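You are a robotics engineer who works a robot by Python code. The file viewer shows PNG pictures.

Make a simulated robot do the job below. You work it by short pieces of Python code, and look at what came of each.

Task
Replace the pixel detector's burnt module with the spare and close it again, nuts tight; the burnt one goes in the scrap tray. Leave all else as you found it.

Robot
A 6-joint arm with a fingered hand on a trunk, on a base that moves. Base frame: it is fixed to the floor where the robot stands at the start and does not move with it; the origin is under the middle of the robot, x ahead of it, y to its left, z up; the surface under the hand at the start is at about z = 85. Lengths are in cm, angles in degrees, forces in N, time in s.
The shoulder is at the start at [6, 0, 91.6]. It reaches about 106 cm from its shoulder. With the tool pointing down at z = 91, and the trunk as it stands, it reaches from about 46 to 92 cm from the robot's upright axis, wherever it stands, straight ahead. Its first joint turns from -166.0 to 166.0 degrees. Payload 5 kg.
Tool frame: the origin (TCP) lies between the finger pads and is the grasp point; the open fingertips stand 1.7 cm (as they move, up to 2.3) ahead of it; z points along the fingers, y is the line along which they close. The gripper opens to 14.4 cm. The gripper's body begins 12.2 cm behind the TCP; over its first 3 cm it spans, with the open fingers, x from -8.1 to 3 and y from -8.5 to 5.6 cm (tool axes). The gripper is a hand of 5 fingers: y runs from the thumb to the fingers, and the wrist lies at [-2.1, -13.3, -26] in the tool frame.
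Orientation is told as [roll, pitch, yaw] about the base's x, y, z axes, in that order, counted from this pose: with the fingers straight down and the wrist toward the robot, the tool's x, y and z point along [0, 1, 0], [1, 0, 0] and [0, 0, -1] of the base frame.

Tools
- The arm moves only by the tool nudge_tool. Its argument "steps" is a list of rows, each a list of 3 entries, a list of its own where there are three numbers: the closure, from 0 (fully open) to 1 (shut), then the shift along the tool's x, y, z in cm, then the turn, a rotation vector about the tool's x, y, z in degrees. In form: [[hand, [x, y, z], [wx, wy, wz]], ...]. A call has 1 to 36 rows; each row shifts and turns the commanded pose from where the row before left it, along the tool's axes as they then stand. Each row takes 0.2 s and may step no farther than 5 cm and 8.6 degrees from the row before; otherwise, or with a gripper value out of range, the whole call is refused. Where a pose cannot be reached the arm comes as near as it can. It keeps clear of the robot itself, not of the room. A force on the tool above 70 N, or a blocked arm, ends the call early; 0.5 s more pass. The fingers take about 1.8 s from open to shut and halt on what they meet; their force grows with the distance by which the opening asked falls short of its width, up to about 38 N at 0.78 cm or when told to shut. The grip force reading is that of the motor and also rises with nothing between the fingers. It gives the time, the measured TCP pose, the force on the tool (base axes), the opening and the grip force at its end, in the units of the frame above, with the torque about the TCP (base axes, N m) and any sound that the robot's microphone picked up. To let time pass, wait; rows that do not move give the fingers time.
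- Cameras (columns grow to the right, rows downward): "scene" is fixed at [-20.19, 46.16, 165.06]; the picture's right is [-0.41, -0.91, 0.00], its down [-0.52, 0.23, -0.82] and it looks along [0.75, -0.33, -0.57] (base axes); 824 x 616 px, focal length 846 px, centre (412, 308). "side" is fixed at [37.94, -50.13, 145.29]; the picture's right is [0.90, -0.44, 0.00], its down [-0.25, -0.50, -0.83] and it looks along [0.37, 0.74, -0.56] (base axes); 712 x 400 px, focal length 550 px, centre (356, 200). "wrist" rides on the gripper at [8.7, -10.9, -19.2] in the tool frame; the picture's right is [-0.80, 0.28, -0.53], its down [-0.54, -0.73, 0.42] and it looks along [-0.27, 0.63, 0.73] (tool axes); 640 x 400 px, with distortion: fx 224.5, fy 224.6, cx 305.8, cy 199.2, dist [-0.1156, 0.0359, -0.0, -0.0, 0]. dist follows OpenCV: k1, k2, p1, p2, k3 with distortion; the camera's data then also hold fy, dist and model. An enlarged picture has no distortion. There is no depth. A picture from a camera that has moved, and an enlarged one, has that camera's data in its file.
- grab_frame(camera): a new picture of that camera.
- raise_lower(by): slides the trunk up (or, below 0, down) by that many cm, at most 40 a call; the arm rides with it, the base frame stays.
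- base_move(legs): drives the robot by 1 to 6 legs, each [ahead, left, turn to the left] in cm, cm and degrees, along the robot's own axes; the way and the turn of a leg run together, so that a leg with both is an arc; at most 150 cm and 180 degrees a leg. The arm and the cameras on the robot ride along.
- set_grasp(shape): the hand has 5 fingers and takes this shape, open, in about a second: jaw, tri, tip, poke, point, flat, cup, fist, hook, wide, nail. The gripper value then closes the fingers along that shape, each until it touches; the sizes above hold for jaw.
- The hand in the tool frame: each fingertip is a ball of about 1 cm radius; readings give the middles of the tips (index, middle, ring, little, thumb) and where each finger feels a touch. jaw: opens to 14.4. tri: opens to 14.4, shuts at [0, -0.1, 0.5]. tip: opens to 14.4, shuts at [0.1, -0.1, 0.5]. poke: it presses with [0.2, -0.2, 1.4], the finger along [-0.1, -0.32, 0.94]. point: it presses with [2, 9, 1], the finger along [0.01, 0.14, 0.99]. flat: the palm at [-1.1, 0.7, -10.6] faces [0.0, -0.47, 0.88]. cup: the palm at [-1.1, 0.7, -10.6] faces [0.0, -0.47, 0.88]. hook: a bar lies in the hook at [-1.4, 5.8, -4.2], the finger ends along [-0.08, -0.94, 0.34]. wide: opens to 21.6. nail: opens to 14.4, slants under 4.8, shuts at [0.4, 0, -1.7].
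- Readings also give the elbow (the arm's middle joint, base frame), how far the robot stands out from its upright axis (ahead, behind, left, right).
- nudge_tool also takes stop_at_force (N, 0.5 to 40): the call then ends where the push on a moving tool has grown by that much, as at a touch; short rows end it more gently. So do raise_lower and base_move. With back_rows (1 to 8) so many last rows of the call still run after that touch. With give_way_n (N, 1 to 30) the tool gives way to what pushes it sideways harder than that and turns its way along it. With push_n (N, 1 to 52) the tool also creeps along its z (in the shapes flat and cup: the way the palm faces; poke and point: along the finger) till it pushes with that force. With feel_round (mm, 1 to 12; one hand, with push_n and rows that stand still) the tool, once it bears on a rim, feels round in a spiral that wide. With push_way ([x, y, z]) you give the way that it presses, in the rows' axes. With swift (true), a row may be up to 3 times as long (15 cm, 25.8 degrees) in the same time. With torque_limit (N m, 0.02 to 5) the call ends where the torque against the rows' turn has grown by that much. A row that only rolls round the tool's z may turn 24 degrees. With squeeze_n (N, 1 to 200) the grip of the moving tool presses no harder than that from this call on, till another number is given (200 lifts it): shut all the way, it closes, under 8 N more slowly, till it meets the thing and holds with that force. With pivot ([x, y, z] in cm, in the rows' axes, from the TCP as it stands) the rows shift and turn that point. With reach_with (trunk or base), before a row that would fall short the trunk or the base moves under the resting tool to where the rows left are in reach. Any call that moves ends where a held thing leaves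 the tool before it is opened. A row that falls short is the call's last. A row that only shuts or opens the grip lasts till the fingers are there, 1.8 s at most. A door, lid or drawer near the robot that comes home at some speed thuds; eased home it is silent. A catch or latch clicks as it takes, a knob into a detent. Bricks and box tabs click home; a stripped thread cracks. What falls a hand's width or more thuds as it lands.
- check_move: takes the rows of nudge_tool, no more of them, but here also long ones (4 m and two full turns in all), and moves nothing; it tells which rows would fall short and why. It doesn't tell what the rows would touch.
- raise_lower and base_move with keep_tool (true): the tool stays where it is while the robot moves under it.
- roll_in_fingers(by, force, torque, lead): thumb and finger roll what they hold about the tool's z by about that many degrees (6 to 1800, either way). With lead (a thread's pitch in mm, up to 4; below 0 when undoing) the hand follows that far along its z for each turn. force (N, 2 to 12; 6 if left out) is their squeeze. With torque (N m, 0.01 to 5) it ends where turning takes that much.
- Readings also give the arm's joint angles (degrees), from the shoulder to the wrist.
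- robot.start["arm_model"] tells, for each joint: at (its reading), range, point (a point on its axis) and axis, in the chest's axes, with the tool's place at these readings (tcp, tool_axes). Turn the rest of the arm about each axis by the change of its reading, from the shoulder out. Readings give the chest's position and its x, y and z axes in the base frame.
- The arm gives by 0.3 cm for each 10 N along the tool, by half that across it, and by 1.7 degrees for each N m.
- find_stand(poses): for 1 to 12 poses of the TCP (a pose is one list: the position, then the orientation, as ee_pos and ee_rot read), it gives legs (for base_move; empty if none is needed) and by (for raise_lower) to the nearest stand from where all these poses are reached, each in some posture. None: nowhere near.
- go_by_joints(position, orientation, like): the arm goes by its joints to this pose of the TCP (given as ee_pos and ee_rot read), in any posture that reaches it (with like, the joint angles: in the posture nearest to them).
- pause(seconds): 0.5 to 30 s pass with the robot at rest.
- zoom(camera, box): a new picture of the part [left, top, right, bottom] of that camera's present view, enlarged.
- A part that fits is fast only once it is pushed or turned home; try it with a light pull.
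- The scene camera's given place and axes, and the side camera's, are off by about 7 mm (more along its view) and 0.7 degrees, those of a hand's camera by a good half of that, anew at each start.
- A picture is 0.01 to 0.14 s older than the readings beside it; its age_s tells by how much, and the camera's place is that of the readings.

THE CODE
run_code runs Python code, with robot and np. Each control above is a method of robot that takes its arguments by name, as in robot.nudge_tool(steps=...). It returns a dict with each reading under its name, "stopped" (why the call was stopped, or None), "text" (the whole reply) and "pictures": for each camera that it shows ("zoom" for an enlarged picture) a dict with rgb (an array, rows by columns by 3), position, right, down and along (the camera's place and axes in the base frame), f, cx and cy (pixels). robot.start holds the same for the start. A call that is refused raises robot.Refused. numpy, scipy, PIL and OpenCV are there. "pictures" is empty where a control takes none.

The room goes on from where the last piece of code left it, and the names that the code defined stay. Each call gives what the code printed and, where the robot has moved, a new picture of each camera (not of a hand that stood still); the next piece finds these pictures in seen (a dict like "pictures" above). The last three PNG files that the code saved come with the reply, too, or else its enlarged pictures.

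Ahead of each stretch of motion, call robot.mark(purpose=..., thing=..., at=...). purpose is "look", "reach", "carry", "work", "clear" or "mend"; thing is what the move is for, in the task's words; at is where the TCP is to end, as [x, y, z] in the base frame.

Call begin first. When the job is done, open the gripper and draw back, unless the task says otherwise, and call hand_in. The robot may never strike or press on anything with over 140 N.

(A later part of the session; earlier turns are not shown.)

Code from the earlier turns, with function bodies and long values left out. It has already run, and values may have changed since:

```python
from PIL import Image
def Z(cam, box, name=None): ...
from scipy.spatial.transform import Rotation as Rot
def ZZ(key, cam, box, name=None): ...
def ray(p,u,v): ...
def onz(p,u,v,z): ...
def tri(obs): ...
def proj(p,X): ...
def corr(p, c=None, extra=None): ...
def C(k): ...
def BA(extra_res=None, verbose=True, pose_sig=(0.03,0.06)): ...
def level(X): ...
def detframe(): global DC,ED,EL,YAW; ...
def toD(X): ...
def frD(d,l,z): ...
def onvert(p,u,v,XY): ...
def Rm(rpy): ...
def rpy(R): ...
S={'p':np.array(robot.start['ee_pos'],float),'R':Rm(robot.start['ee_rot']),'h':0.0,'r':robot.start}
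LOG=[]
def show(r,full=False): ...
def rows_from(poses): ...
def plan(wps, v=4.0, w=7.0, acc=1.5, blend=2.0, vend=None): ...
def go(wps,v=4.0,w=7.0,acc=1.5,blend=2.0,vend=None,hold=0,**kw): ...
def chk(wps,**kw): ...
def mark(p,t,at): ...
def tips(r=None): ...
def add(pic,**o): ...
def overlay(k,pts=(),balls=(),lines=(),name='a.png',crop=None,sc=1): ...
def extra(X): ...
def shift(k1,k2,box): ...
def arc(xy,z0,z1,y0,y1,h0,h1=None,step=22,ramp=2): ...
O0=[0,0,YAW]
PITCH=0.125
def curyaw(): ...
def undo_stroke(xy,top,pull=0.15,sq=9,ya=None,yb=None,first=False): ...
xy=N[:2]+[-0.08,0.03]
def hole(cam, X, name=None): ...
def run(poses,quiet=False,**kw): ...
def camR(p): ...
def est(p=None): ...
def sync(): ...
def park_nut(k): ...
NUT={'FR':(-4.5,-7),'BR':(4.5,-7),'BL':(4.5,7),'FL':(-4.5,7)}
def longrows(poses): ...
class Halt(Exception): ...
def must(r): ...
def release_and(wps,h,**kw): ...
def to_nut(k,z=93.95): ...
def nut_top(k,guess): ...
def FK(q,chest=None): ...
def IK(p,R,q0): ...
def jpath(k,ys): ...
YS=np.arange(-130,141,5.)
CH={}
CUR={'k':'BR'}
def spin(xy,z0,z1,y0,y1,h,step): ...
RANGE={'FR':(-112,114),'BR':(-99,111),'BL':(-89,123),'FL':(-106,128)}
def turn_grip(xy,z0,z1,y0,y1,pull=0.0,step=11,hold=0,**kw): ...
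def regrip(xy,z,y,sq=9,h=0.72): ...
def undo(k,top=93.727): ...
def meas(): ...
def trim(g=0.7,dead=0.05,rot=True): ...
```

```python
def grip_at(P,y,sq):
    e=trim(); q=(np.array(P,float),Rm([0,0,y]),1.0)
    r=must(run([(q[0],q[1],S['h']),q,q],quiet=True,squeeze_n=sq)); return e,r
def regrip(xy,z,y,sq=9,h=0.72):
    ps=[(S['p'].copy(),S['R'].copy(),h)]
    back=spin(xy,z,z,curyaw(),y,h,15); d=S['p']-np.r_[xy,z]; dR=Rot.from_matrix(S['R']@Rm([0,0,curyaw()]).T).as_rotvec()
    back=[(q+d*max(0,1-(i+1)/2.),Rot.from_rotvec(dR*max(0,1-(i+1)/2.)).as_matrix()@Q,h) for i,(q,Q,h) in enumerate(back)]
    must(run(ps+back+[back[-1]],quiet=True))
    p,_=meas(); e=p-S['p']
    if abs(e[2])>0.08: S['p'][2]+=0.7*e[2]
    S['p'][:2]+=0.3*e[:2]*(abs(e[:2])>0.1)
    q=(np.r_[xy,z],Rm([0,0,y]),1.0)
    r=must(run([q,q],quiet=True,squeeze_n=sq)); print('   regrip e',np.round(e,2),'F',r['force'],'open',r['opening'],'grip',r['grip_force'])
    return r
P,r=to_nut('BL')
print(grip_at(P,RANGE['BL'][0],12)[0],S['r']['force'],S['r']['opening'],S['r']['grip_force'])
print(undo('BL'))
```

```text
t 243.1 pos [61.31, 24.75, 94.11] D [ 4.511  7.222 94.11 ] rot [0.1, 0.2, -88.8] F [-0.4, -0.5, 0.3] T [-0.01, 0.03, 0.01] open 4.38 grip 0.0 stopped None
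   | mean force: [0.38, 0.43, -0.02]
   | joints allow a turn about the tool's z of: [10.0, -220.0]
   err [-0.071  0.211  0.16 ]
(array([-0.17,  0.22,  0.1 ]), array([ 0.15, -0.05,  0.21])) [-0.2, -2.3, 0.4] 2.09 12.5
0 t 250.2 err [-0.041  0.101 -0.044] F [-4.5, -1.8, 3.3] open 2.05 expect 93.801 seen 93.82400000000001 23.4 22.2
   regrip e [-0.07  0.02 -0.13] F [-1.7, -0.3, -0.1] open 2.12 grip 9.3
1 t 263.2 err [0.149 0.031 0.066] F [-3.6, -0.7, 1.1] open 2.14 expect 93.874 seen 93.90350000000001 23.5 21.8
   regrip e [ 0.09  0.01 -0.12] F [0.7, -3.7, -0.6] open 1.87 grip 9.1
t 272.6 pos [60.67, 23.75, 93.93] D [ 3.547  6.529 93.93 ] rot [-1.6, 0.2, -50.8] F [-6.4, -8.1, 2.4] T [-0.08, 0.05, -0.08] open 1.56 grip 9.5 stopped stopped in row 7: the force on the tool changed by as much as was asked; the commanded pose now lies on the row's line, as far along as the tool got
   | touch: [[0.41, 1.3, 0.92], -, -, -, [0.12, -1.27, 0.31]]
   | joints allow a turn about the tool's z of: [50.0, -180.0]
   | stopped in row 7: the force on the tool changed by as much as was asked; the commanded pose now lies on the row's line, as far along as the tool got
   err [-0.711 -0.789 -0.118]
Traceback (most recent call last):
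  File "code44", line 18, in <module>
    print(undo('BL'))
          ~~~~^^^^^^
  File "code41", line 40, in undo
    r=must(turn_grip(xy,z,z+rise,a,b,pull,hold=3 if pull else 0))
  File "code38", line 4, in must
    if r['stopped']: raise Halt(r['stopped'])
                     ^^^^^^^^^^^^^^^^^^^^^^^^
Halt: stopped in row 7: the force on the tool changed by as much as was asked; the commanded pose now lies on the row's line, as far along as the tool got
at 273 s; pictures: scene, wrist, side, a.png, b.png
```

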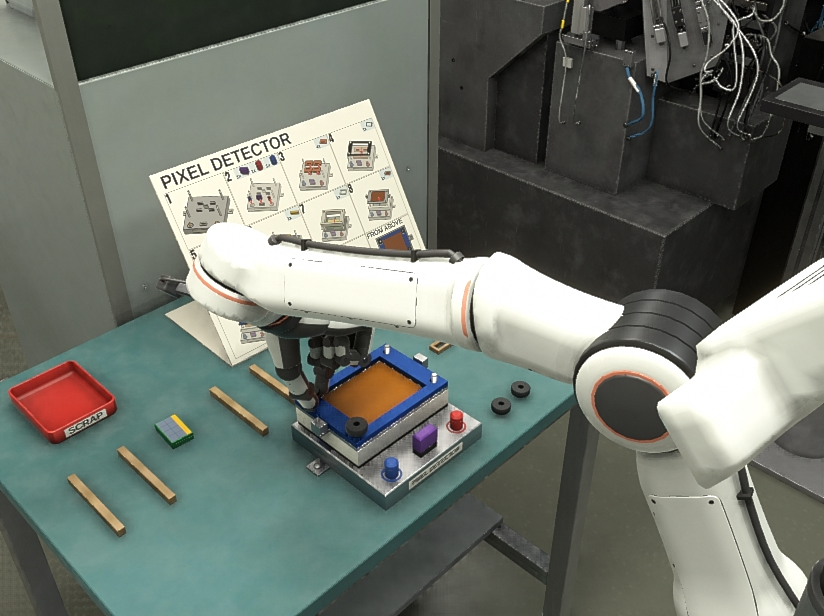

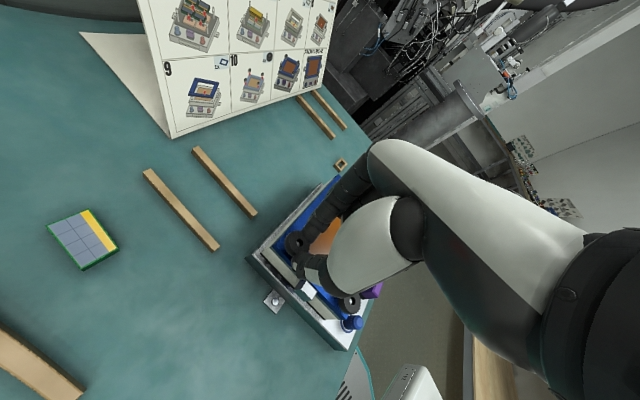

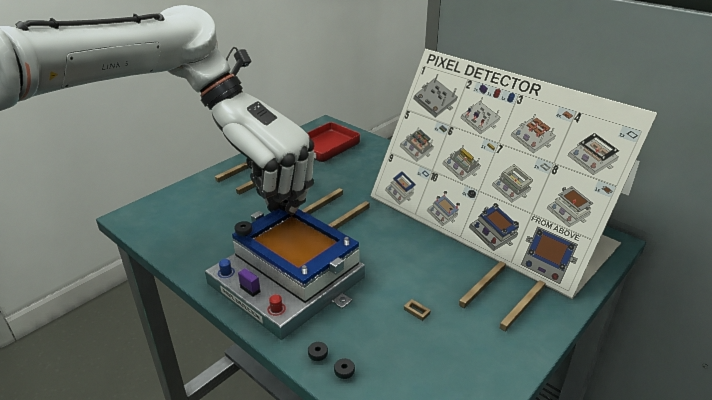

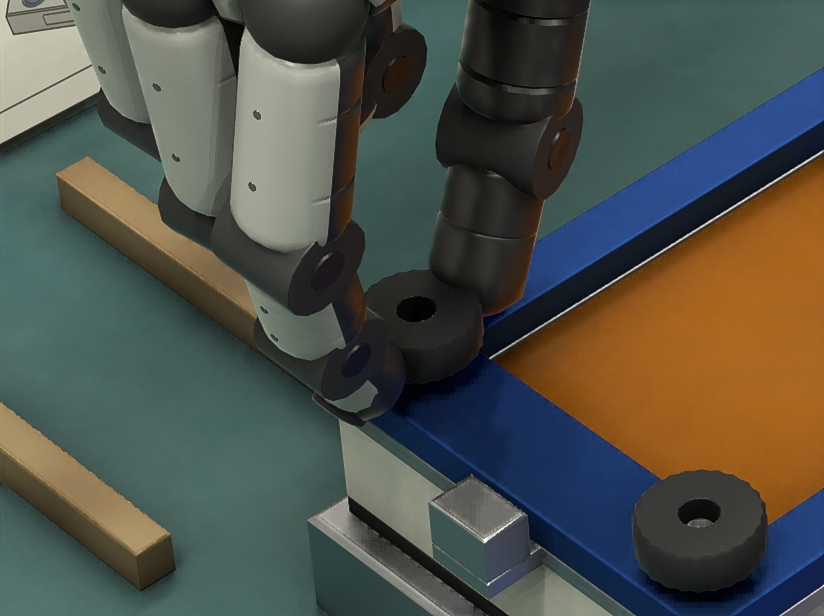

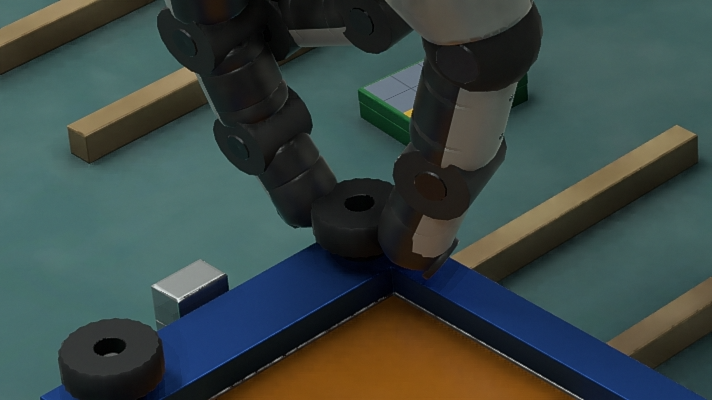

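```python
print(S['r']['fingertips'], toD(tips()[0]), toD(tips()[4]))
for L in LOG[-4:]: print(L['clock'],L['ee_pos'],L['err'],L['ee_rot'],L['force'],L['opening'],L['fingertips'][0],L['fingertips'][4],L['joint angles'])
ZZ('t','wrist',[245,205,365,285],'a.png')
ZZ('t','scene',[255,340,392,443],'b.png')
ZZ('t','side',[230,175,350,243],'c.png')
```

```text
[[0.09, 1.26, 0.53], [-1.23, -0.43, -8.39], [-3.57, -0.56, -9.3], [-5.25, -0.79, -10.05], [-0.13, -1.74, 0.3]] [ 3.999  5.352 93.393] [ 2.891  8.147 93.64 ]
263.2 [61.53, 24.57, 94.09] [0.149 0.031 0.066] [-0.6, -0.4, 123.3] [-3.6, -0.7, 1.1] 2.14 [0.12, 1.86, 0.55] [0.21, -2.09, 0.4] [-12.5, 37.7, 0.0, 53.7, -8.7, 125.7, -152.3]
269.1 [61.56, 24.56, 93.86] [ 0.179  0.021 -0.114] [0.3, -0.1, -88.9] [0.4, -0.5, -0.7] 4.06 [0.03, 2.93, 0.54] [0.0, -3.21, 0.38] [-35.5, 35.7, 0.0, 57.2, -83.3, 136.9, 68.6]
270.6 [61.6, 24.33, 94.02] [ 0.219 -0.209  0.046] [0.2, -0.3, -88.9] [0.7, -3.7, -0.6] 1.87 [0.15, 1.86, 0.65] [0.02, -2.44, 0.44] [-35.4, 35.8, 0.0, 56.9, -83.7, 137.3, 68.1]
272.6 [60.67, 23.75, 93.93] [-0.711 -0.789 -0.118] [-1.6, 0.2, -50.8] [-6.4, -8.1, 2.4] 1.56 [0.09, 1.26, 0.53] [-0.13, -1.74, 0.3] [-36.2, 18.6, 0.0, 82.3, -67.0, 96.9, 63.7]
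at 273 s; pictures: a.png, b.png, c.png
```

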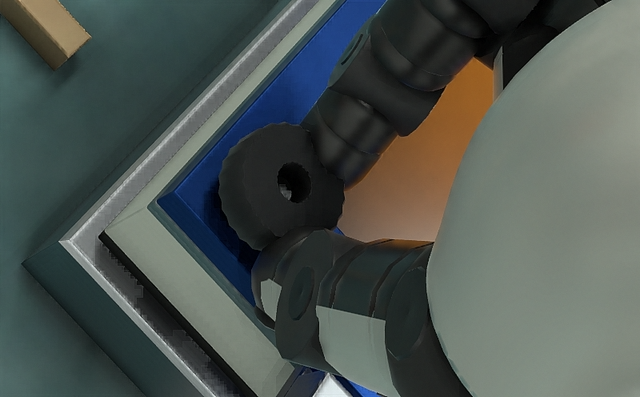

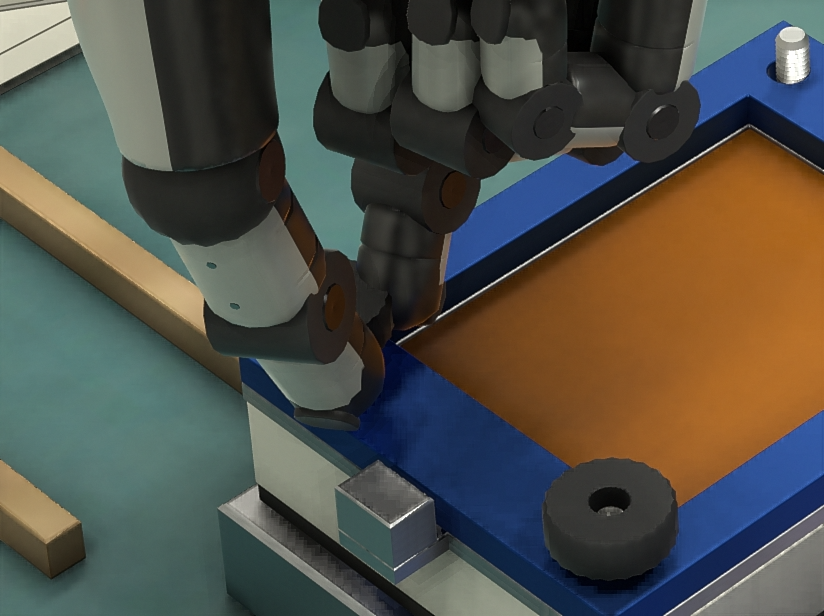

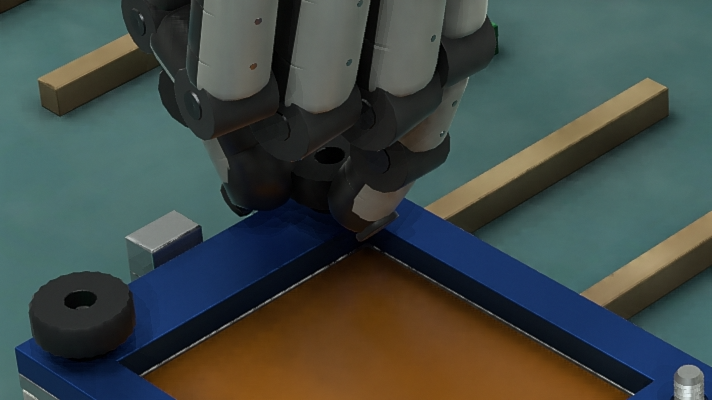

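```python
mark('mend','nut',frD(*NUT['BL'],94.2))
P=frD(*NUT['BL'],94.2); y=-52
p=S['p'].copy()
S['h']=0.70
ps=[(p+[0,0,0.3],S['R'].copy(),0.70)]*2+plan([(P,[0,0,y],0.70)],acc=0.5)
ps[2:]=[(np.r_[q[:2],94.22],Q,h) for q,Q,h in ps[2:]]
r=must(run(ps+[ps[-1]]*2))
print(trim(g=1.0))
def undo(k,top=93.727):
    CUR['k']=k; xy=frD(*NUT[k],0)[:2]; ya,yb=RANGE[k]; mark('work','nut',frD(*NUT[k],94.5))
    for i in range(9):
        z=max(94.05,top+0.22); a,b=ya,yb
        need=(93.727+0.515-top)/PITCH*360
        if need<yb-ya: 
            need=max(need,100); a=max(ya,30-need); b=a+need
        if i>0: regrip(xy,z,a)
        else: a=curyaw()
        rise=PITCH*(b-a)/360; pull=0.22 if top+rise>93.727+0.46 else 0
        r=must(turn_grip(xy,z,z+rise,a,b,pull,hold=3 if pull else 0,stop_at_force=25))
        t,ha,hb=nut_top(k,top+rise+pull/2)
        print(i,'t',r['clock'],'err',r['err'],'F',r.get('mean force',r['force']),'open',r['opening'],'expect %.3f'%(top+rise),'seen',t,ha[1],hb[1])
        if pull and t is not None and t>top+rise+0.09: return True
        if pull and t is None and r['mean force'][2]>-0.8: return None
        if t is not None and t<top+rise-0.06: print('slip?'); return False
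        top=top+rise
    return False
t=nut_top('BL',93.9); print(t)
q=(frD(*NUT['BL'],94.12),Rm([0,0,y]),1.0)
r=must(run([(q[0],q[1],0.72),q,q],squeeze_n=9))
print(undo('BL',93.888))
```

```text
t 274.4 pos [61.69, 24.91, 94.26] D [ 4.924  7.231 94.26 ] rot [0.1, 0.0, -51.6] F [0.3, -0.1, -0.4] T [-0.02, -0.02, -0.03] open 4.12 grip 0.1 stopped None
   | mean force: [0.28, 0.26, -0.36]
   | joints allow a turn about the tool's z of: [50.0, -180.0]
   err [0.309 0.371 0.04 ]
(array([0.28, 0.27, 0.03]), array([ 0.09, -0.11,  0.42]))
(93.9365, (93.956, 25.0, np.float64(0.0)), (93.917, 22.0, np.float64(0.0)))
t 276.5 pos [61.59, 24.58, 94.16] D [ 4.709  6.961 94.16 ] rot [0.1, -0.1, -51.6] F [3.1, -2.2, 0.7] T [-0.02, -0.07, -0.02] open 2.18 grip 9.3 stopped None
   | mean force: [2.24, -2.21, 0.18]
   | touch: [[-0.12, 1.39, 0.6], -, -, -, [-0.18, -1.54, 0.43]]
   | joints allow a turn about the tool's z of: [50.0, -180.0]
   err [0.209 0.041 0.04 ]
0 t 281.1 err [-0.161 -0.019 -0.059] F [-3.4, -1.8, 0.9] open 2.09 expect 93.949 seen 93.97200000000001 23.3 22.3
   regrip e [-0.09 -0.05 -0.19] F [-0.3, 0.5, 0.3] open 2.47 grip 0.1
1 t 293.3 err [-0.051  0.041 -0.032] F [1.0, 3.6, -0.2] open 2.01 expect 94.022 seen 94.0515 23.8 22.8
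   regrip e [-0.05 -0.   -0.03] F [-0.6, -0.2, -0.2] open 2.54 grip 8.9
2 t 305.3 err [-0.061 -0.089  0.054] F [-0.9, -0.3, 2.6] open 2.37 expect 94.096 seen 94.1235 23.2 22.8
   regrip e [-0.1  -0.11 -0.05] F [-0.8, -1.8, 0.2] open 2.12 grip 8.9
3 t 317.6 err [-0.051  0.101 -0.1  ] F [1.2, 2.2, 1.8] open 2.06 expect 94.170 seen 94.191 23.0 23.1
   regrip e [-0.27 -0.01 -0.17] F [0.2, 1.6, 0.1] open 2.46 grip 0.1
4 t 329.7 err [ 0.089  0.021 -0.022] F [-0.25, -0.12, -0.02] open 2.23 expect 94.242 seen 94.5175 23.7 21.8
True
at 330 s; pictures: scene, wrist, side, a.png, b.png
```

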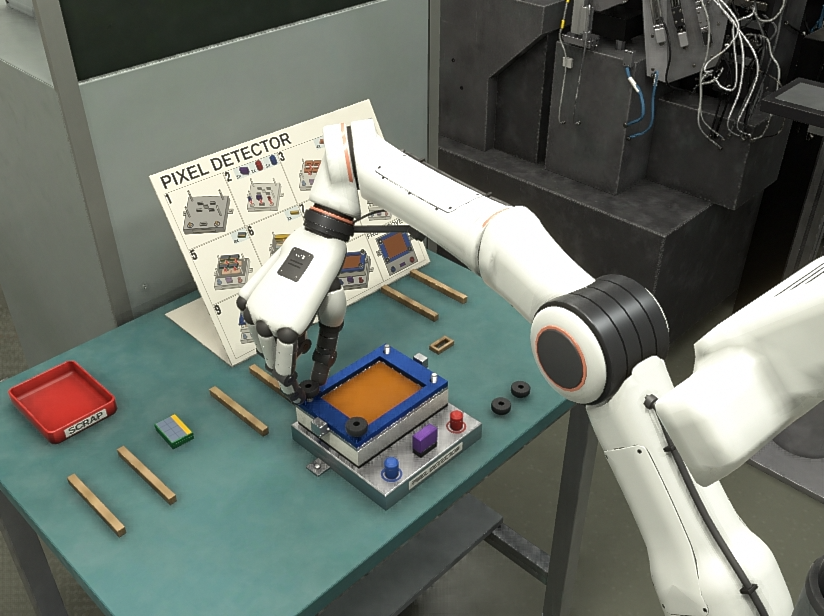

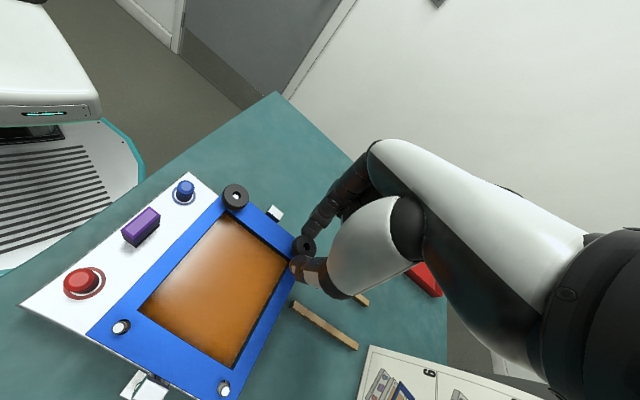

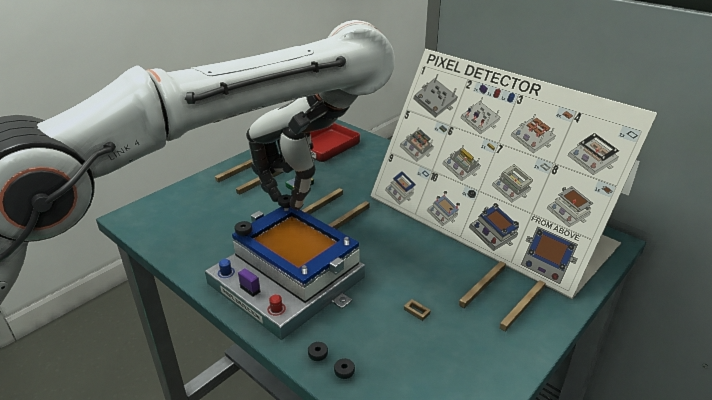

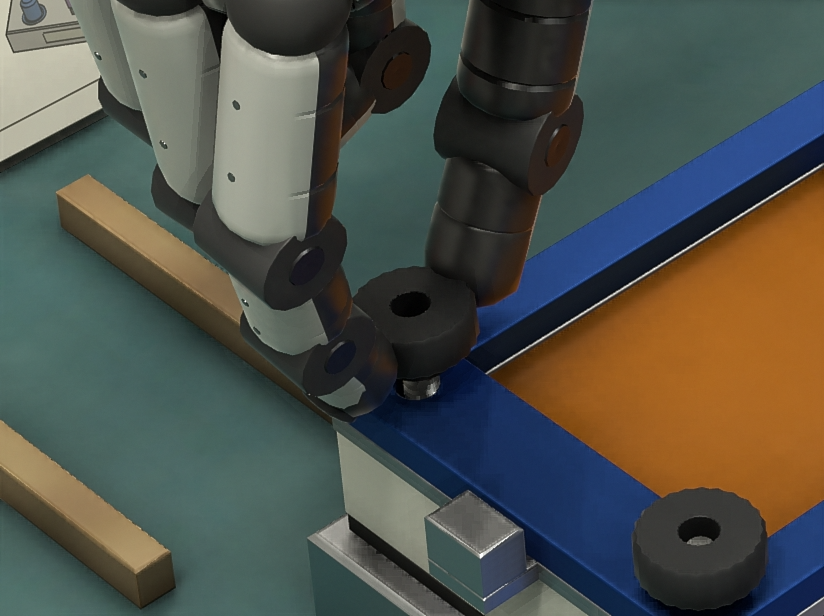

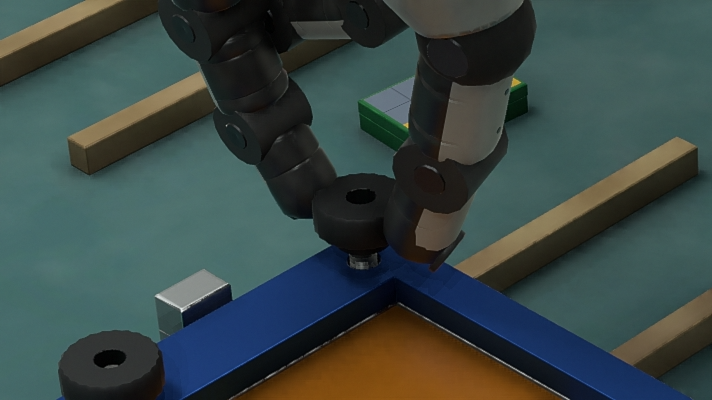

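```python
r=must(park_nut('BL'))
print(trim())
P,r=to_nut('FL',z=94.05)
print(grip_at(P,RANGE['FL'][0],12)[0],S['r']['force'],S['r']['opening'],S['r']['grip_force'],S['r']['ee_pos'])
ZZ('t','wrist',[245,205,365,285],'a.png')
print(nut_top('FL',93.73))
```

```text
t 335.0 pos [64.47, -3.35, 86.73] D [ -2.919 -20.061  86.73 ] rot [0.1, -0.2, 22.2] F [0.1, -0.2, 0.7] T [0.02, 0.0, 0.0] open 2.3 grip 8.7 stopped None
   | mean force: [-0.07, -0.1, -0.13]
   | touch: [[0.11, 1.31, 0.52], -, -, -, [0.05, -1.3, 0.35]]
   | joints allow a turn about the tool's z of: [20.0, -90.0]
   err [ 0.097 -0.027 -0.11 ]
(array([ 0.09, -0.09, -0.1 ]), array([ 0.14, -0.2 ,  0.53]))
t 341.9 pos [53.06, 21.21, 94.19] D [-4.463  6.976 94.19 ] rot [0.0, 0.1, -106.0] F [0.2, 0.7, 0.6] T [0.0, -0.03, 0.02] open 4.32 grip 0.1 stopped None
   | mean force: [0.04, 0.07, -0.3]
   | joints allow a turn about the tool's z of: [20.0, -240.0]
   err [ 0.044 -0.009  0.14 ]
(array([-0.01, -0.03,  0.01]), array([ 0.14, -0.07, -0.02])) [-0.3, -2.9, -0.2] 2.07 12.6 [53.07, 21.17, 94.18]
(93.744, (93.764, 25.0, np.float64(0.5)), (93.705, 5.2, np.float64(-1.5)))
at 344 s; pictures: scene, wrist, side, a.png, b.png
```

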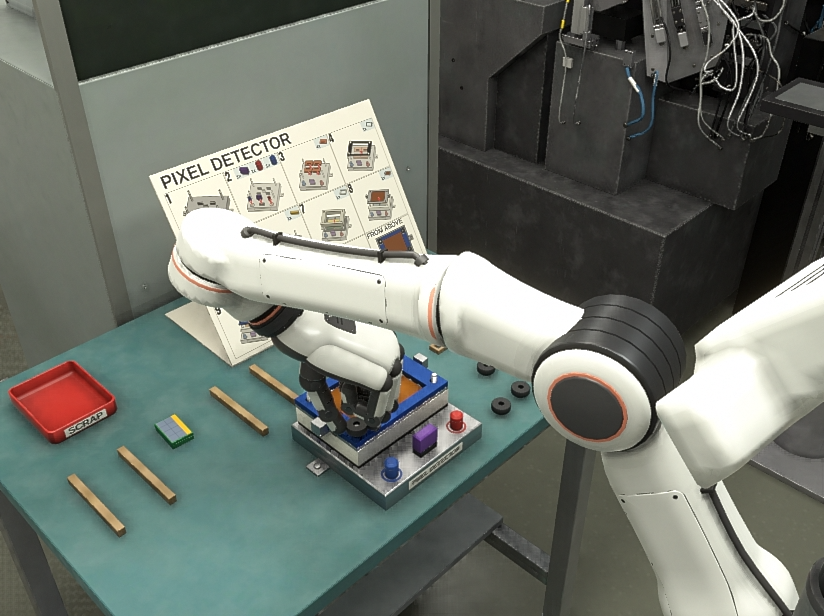

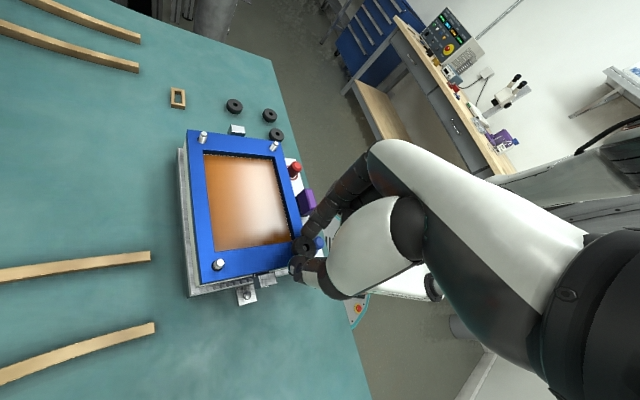

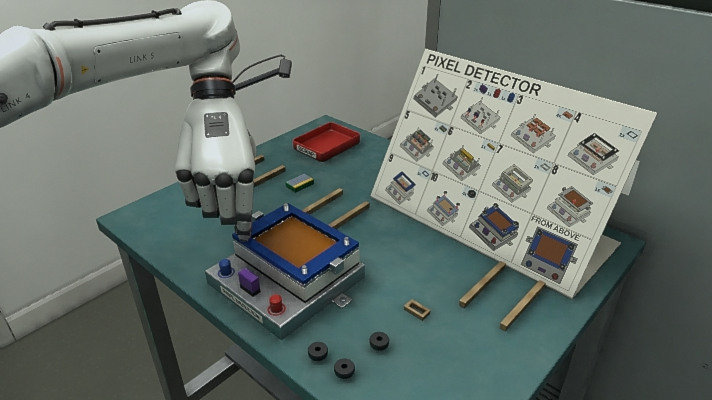

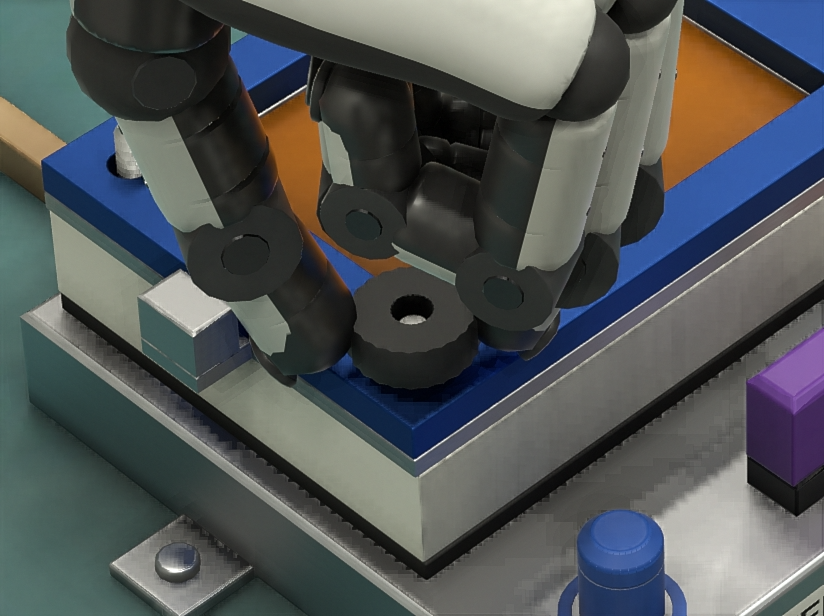

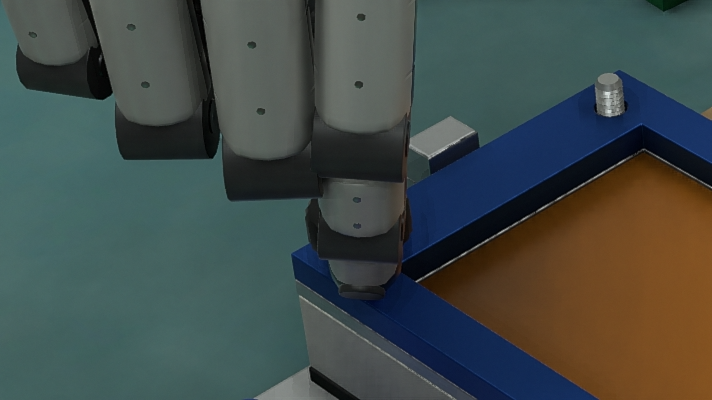

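```python
print(undo('FL'))
```

```text
t 347.3 pos [53.25, 20.2, 93.92] D [-4.659  5.967 93.92 ] rot [-1.8, -0.4, 4.8] F [1.2, -13.9, 0.7] T [-0.16, -0.03, -0.11] open 2.0 grip 12.2 stopped stopped in row 14: the force on the tool changed by as much as was asked; the commanded pose now lies on the row's line, as far along as the tool got
   | touch: [[0.51, 1.65, 1.26], -, -, -, [0.3, -1.17, 0.29]]
   | joints allow a turn about the tool's z of: [130.0, -130.0]
   | stopped in row 14: the force on the tool changed by as much as was asked; the commanded pose now lies on the row's line, as far along as the tool got
   err [ 0.234 -1.019 -0.211]
Traceback (most recent call last):
  File "code48", line 2, in <module>
    print(undo('FL'))
          ~~~~^^^^^^
  File "code46", line 20, in undo
    r=must(turn_grip(xy,z,z+rise,a,b,pull,hold=3 if pull else 0,stop_at_force=25))
  File "code38", line 4, in must
    if r['stopped']: raise Halt(r['stopped'])
                     ^^^^^^^^^^^^^^^^^^^^^^^^
Halt: stopped in row 14: the force on the tool changed by as much as was asked; the commanded pose now lies on the row's line, as far along as the tool got
at 347 s; pictures: scene, wrist, side
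```

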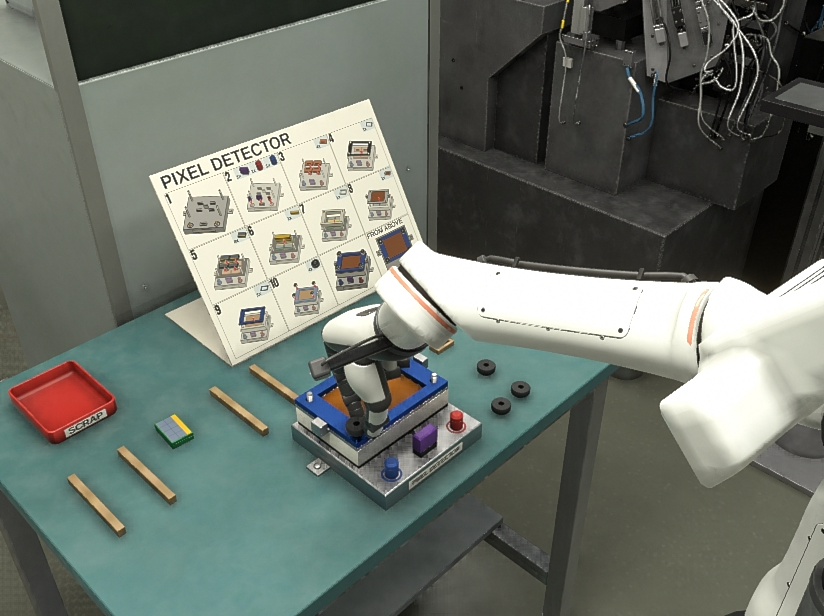

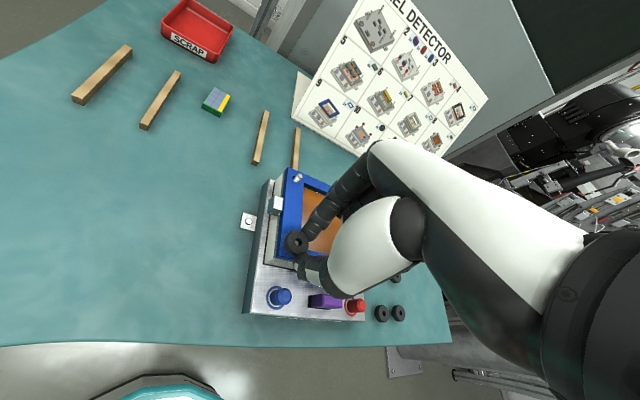

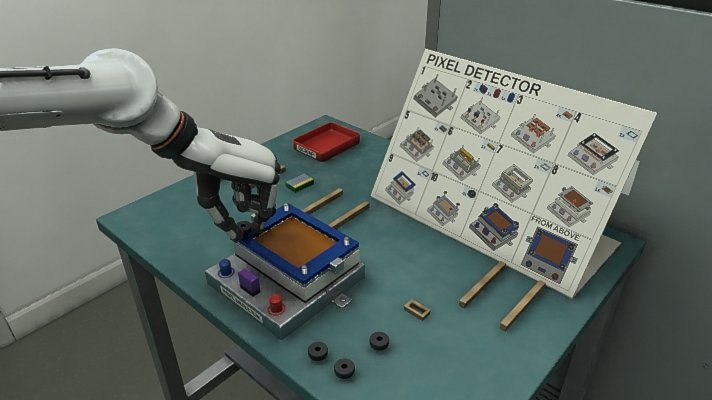

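```python
P=frD(*NUT['FL'],94.25); y=12
mark('mend','nut',P)
p=S['p'].copy(); S['h']=0.70
ps=[(p+[0,0,0.35],S['R'].copy(),0.70)]*2+plan([(P+[0.02,-0.2,0],[0,0,y],0.70)],acc=0.5)
ps[2:]=[(np.r_[q[:2],94.27],Q,h) for q,Q,h in ps[2:]]
r=must(run(ps+[ps[-1]]*2))
print(trim(g=1.0))
def undo(k,top=93.727):
    CUR['k']=k; xy=frD(*NUT[k],0)[:2]; ya,yb=RANGE[k]; mark('work','nut',frD(*NUT[k],94.5))
    for i in range(9):
        z=max(94.23 if i else 94.1,top+0.25); a,b=ya,yb
        need=(93.727+0.515-top)/PITCH*360
        if need<yb-ya: 
            need=max(need,100); a=max(ya,30-need); b=a+need
        if i>0: regrip(xy,z,a)
        else: a=curyaw()
        rise=PITCH*(b-a)/360; pull=0.22 if top+rise>93.727+0.46 else 0
        r=must(turn_grip(xy,z,z+rise,a,b,pull,step=8.5,hold=3 if pull else 0,stop_at_force=25))
        t,ha,hb=nut_top(k,top+rise+pull/2)
        print(i,'t',r['clock'],'err',r['err'],'F',r.get('mean force',r['force']),'open',r['opening'],'expect %.3f'%(top+rise),'seen',t,ha[1],hb[1])
        if pull and t is not None and t>top+rise+0.09: return True
        if pull and t is None and r['mean force'][2]>-0.8: return None
        if t is not None and t<top+rise-0.06: print('slip?'); return False
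        top=top+rise
    return False
t=nut_top('FL',93.8); print(t)
q=(frD(*NUT['FL'],94.1),Rm([0,0,y]),1.0)
r=must(run([(q[0],q[1],0.72),q,q],squeeze_n=10))
print(undo('FL',93.76))
```

```text
t 350.0 pos [53.0, 21.34, 94.22] D [-4.471  7.119 94.22 ] rot [0.5, 0.5, 11.7] F [0.9, -1.0, 0.2] T [0.0, 0.01, 0.0] open 4.47 grip 0.1 stopped None
   | mean force: [-0.03, 0.07, 0.24]
   | joints allow a turn about the tool's z of: [130.0, -120.0]
   err [-0.036  0.321 -0.05 ]
(array([-0.04,  0.29, -0.04]), array([ 0.41,  0.57, -0.31]))
(93.7985, (93.808, 24.9, np.float64(-0.5)), (93.789, 25.0, np.float64(0.5)))
t 352.3 pos [53.08, 21.23, 94.08] D [-4.437  6.987 94.08 ] rot [0.1, 0.2, 12.1] F [-0.4, -0.9, -0.5] T [0.02, 0.04, -0.03] open 2.26 grip 10.3 stopped None
   | mean force: [-0.5, -0.1, -0.19]
   | touch: [[0.17, 1.32, 0.58], -, -, -, [-0.11, -1.31, 0.34]]
   | joints allow a turn about the tool's z of: [130.0, -120.0]
   err [ 0.064  0.011 -0.02 ]
0 t 355.8 err [ 0.034 -0.009 -0.05 ] F [0.3, -2.2, 1.3] open 2.24 expect 93.800 seen 93.835 24.2 23.0
   regrip e [-0.07 -0.04 -0.1 ] F [-1.0, -0.4, 0.1] open 2.26 grip 8.6
1 t 370.6 err [0.044 0.051 0.059] F [0.3, -3.6, 0.8] open 2.38 expect 93.882 seen 93.916 24.7 21.9
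   regrip e [-0.09  0.08 -0.14] F [0.4, 0.8, 0.5] open 2.47 grip 0.1
2 t 383.9 err [0.034 0.111 0.049] F [1.1, -2.8, 0.7] open 2.28 expect 93.963 seen 93.9965 24.1 22.6
   regrip e [-0.08  0.09 -0.  ] F [-0.4, -2.6, -0.7] open 2.21 grip 8.6
3 t 397.7 err [-0.006 -0.009 -0.031] F [0.3, -3.0, 1.4] open 1.98 expect 94.044 seen 94.078 24.4 22.2
   regrip e [-0.12  0.08 -0.1 ] F [-0.1, -3.4, 0.1] open 1.97 grip 8.9
4 t 411.6 err [ 0.044  0.171 -0.075] F [1.8, 0.3, 2.8] open 2.15 expect 94.125 seen 94.152 23.8 22.3
   regrip e [ 0.    0.17 -0.17] F [-0.1, -0.6, 1.4] open 1.72 grip 6.6
5 t 425.4 err [-0.066  0.041 -0.207] F [-2.42, 0.25, -2.72] open 2.11 expect 94.207 seen 94.23400000000001 24.1 22.0
   regrip e [-0.16  0.06 -0.11] F [0.4, -3.1, -0.7] open 2.45 grip 9.4
6 t 437.6 err [ 0.064  0.031 -0.062] F [-0.07, 0.22, -0.21] open 2.52 expect 94.242 seen 94.47749999999999 25.0 25.0
True
at 438 s; pictures: scene, wrist, side, a.png, b.png
```

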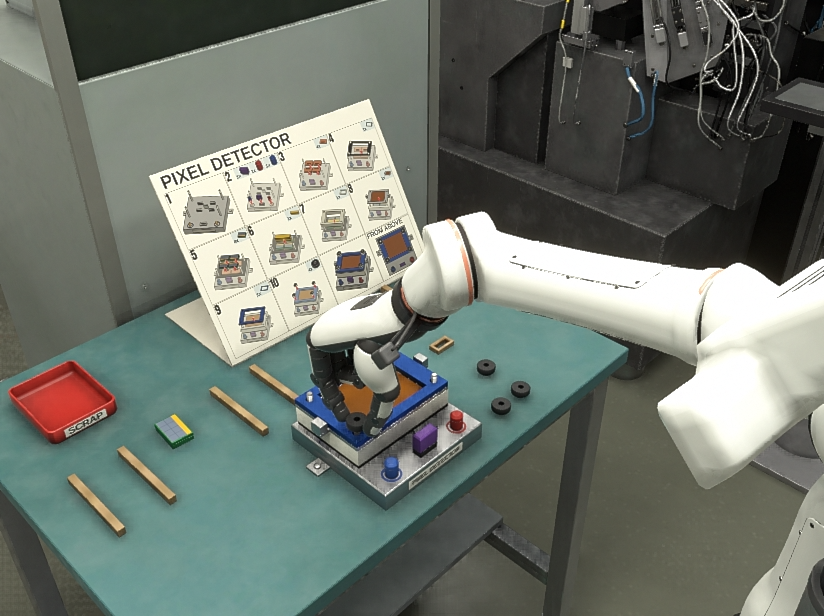

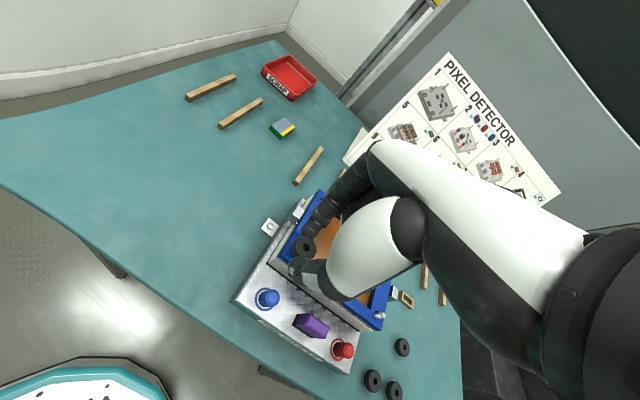

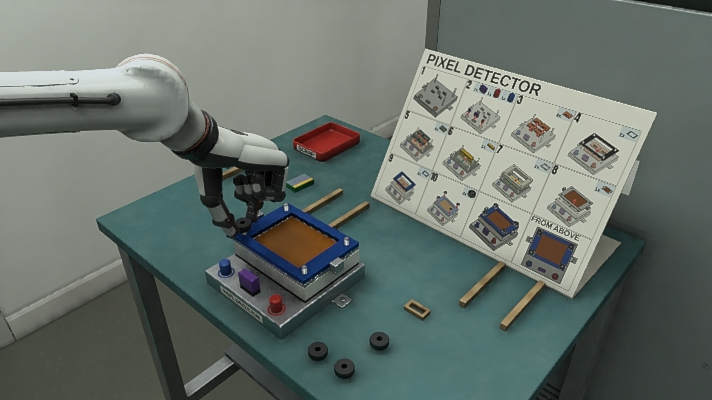

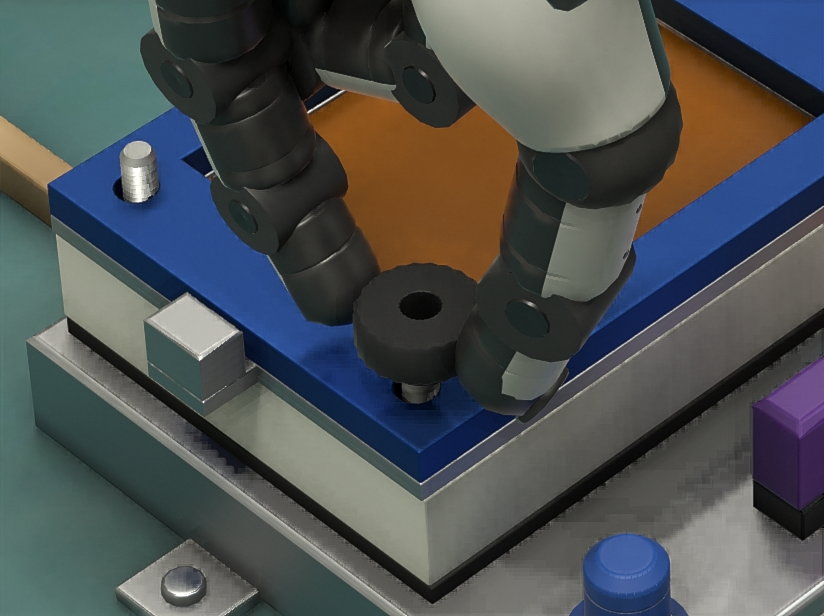

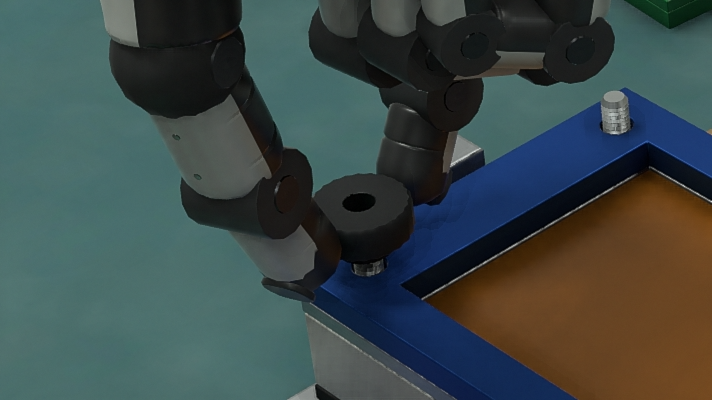

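```python
r=must(park_nut('FL'))
print(trim())
def intool(k,u,v,tcp,o,x):
    R=Rm(o); c,d=ray(C(k),u,v); c=R.T@(c-np.array(tcp)); d=R.T@d; return c+d*(x-c[0])/d[0]
print('open 14.4: IP',intool('d1',93,240,[52.93,-8.33,103.79],[0,0,0],-1.0),'MCP',intool('d1',133,73,[52.93,-8.33,103.79],[0,0,0],-1.0),'nail',intool('d1',15,340,[52.93,-8.33,103.79],[0,0,0],0))
print('open 4.4: IP',intool('d4',347,172,[58.53,7.98,99.17],[0,0,21.5],-1.0),'MCP',intool('d4',315,55,[58.53,7.98,99.17],[0,0,21.5],-1.0),'nail',intool('d4',340,246,[58.53,7.98,99.17],[0,0,21.5],0))
print('scene 4.4: IP',intool('s8',512,339,[58.53,7.98,99.17],[0,0,21.5],1.0),'nail',intool('s8',508,432,[58.53,7.98,99.17],[0,0,21.5],0),intool('s8',545,397,[58.53,7.98,99.17],[0,0,21.5],0),'index DIP',intool('s8',258,226,[58.53,7.98,99.17],[0,0,21.5],0.9),'PIP',intool('s8',224,115,[58.53,7.98,99.17],[0,0,21.5],0.9))
for uv in [(350,153),(450,81),(496,110),(394,183)]: print('purple',toD(onz(C('s3'),*uv,90.15)))
print(onvert(C('s3'),394,183,onz(C('s3'),397,288,87.75)), toD(onz(C('s3'),397,288,87.75)))
im=Image.new('RGB',(1400,700))
im.paste(Image.fromarray(robot.start['pictures']['scene']['rgb']).crop((510,180,650,355)).resize((560,700),Image.LANCZOS),(0,0))
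im.paste(Image.fromarray(robot.start['pictures']['side']['rgb']).crop((210,165,420,340)).resize((840,700),Image.LANCZOS),(560,0))
im.save('a.png')
```

```text
t 441.5 pos [62.64, 1.42, 86.73] D [ -2.86  -14.952  86.73 ] rot [0.1, -0.2, 22.1] F [1.2, -0.2, 4.6] T [0.0, -0.1, 0.01] open 2.16 grip 9.5 stopped None
   | mean force: [-0.18, 1.02, 3.77]
   | touch: [[0.09, 1.59, 1.0], -, -, -, [0.13, -1.54, 0.43]]
   | joints allow a turn about the tool's z of: [10.0, -90.0]
   err [ 0.112  0.096 -0.11 ]
(array([ 0.16,  0.05, -0.23]), array([ 0.2 , -0.16,  0.46]))
open 14.4: IP [-1.    -7.161 -2.767] MCP [-1.    -5.637 -7.464] nail [ 0.    -9.284  0.63 ]
open 4.4: IP [-1.    -4.224 -2.396] MCP [-1.    -5.028 -7.357] nail [ 0.    -4.022  1.329]
scene 4.4: IP [ 1.    -4.472 -2.2  ] nail [ 0.    -3.564  1.987] [ 0.    -4.83   0.095] index DIP [ 0.9    5.077 -1.03 ] PIP [ 0.9    6.351 -4.15 ]
purple [-8.331  0.971 90.15 ]
purple [-8.321 -2.131 90.15 ]
purple [-9.655 -2.158 90.15 ]
purple [-9.633  0.975 90.15 ]
[49.846 14.009 90.808] [-10.155   1.422  87.75 ]
at 441 s; pictures: scene, wrist, side, a.png
```

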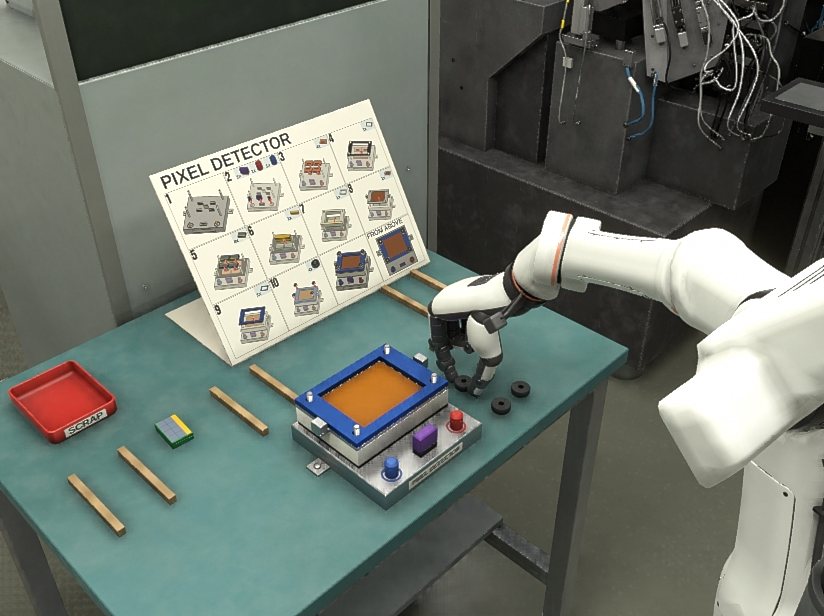

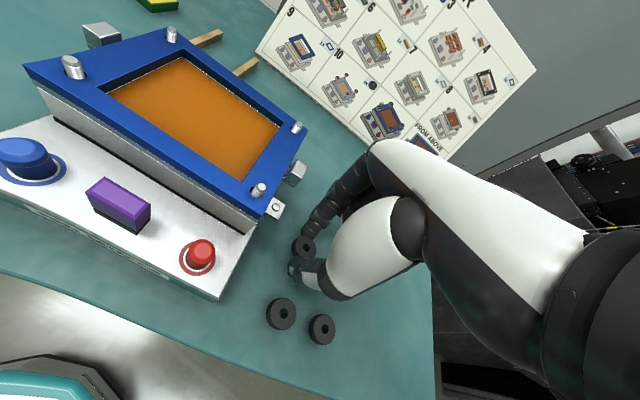

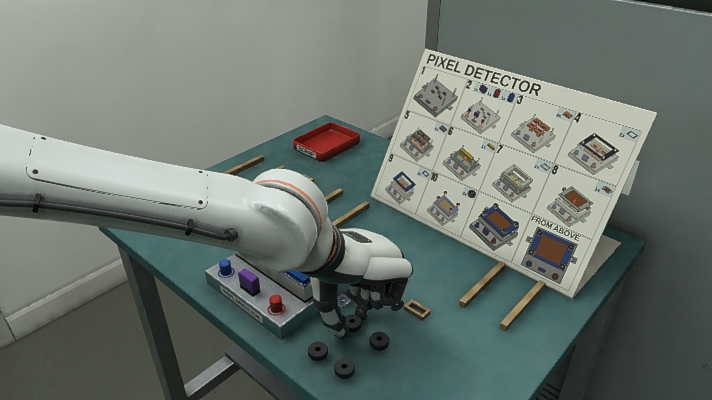

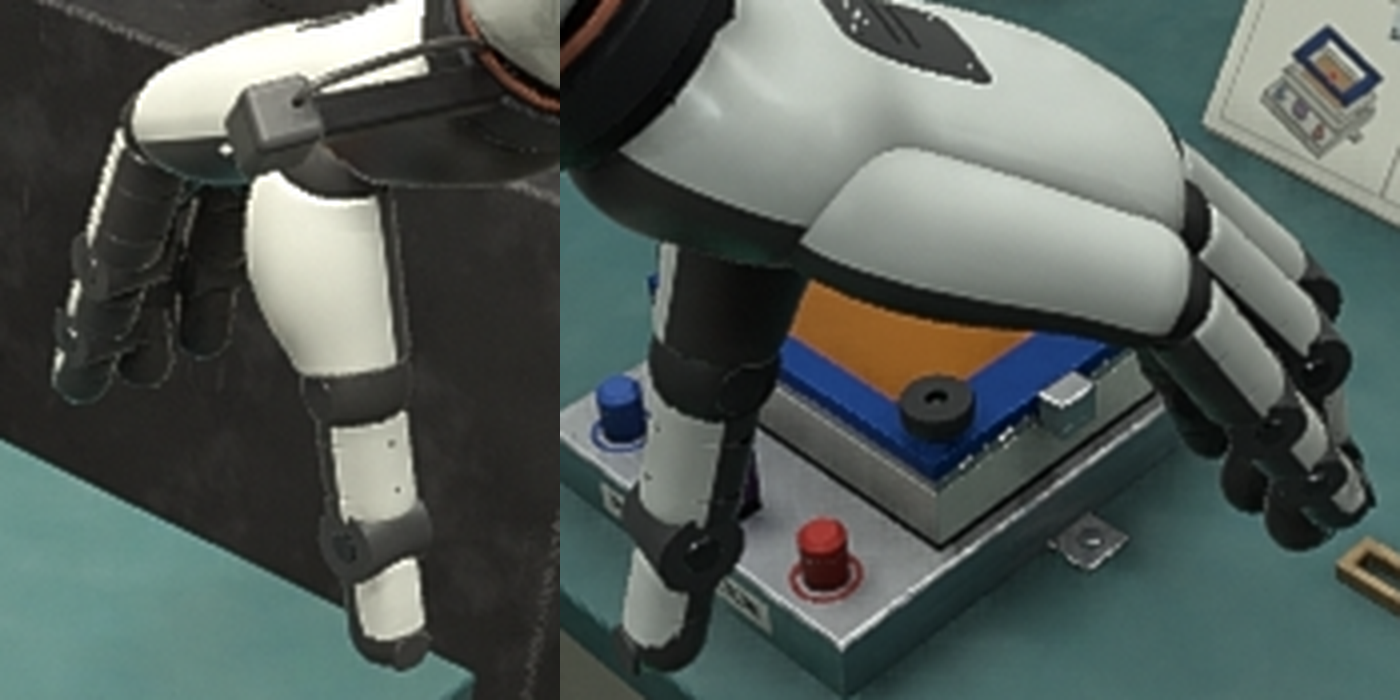

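```python
mark('reach','blue frame',frD(0,0,92.5))
p=S['p'].copy()
r=release_and([(p+[0,0,3],None,None),(p+[0,0,10.5],None,None),(frD(0,0,98.0),O0,None)],0.71,acc=1.2,vend=0.8,blend=2.0,hold=0)
r=robot.set_grasp(shape='tri'); show(r); S['h']=0.0; print(r['fingertips'])
print(trim())
ZZ('s15','scene',[280,250,500,470],'a.png')
ZZ('d13','side',[190,150,410,320],'b.png')
ZZ('w20','wrist',[190,150,400,350],'c.png')
```

```text
t 445.3 pos [60.07, 16.51, 98.0] D [ 0.319  0.021 98.   ] rot [0.1, 0.1, 22.1] F [0.4, 0.1, -0.3] T [-0.01, 0.01, 0.0] open 4.3 grip 0.1 stopped None
   | joints allow a turn about the tool's z of: [130.0, -100.0]
   err [0.288 0.137 0.   ]
t 446.2 pos [60.08, 16.5, 98.0] D [ 0.324  0.008 98.   ] rot [0.2, 0.1, 22.1] F [-0.1, -0.4, -0.5] T [0.01, -0.01, -0.01] open 13.25 grip 0.1 stopped None
[[1.05, 7.6, 0.6], [-1.28, 7.25, 0.63], [-3.55, -1.05, -7.85], [-5.21, -1.2, -8.8], [0.09, -7.9, 0.35]]
(array([0.3 , 0.04, 0.04]), array([0.14, 0.14, 0.49]))
at 447 s; pictures: scene, wrist, side, a.png, b.png, c.png
```

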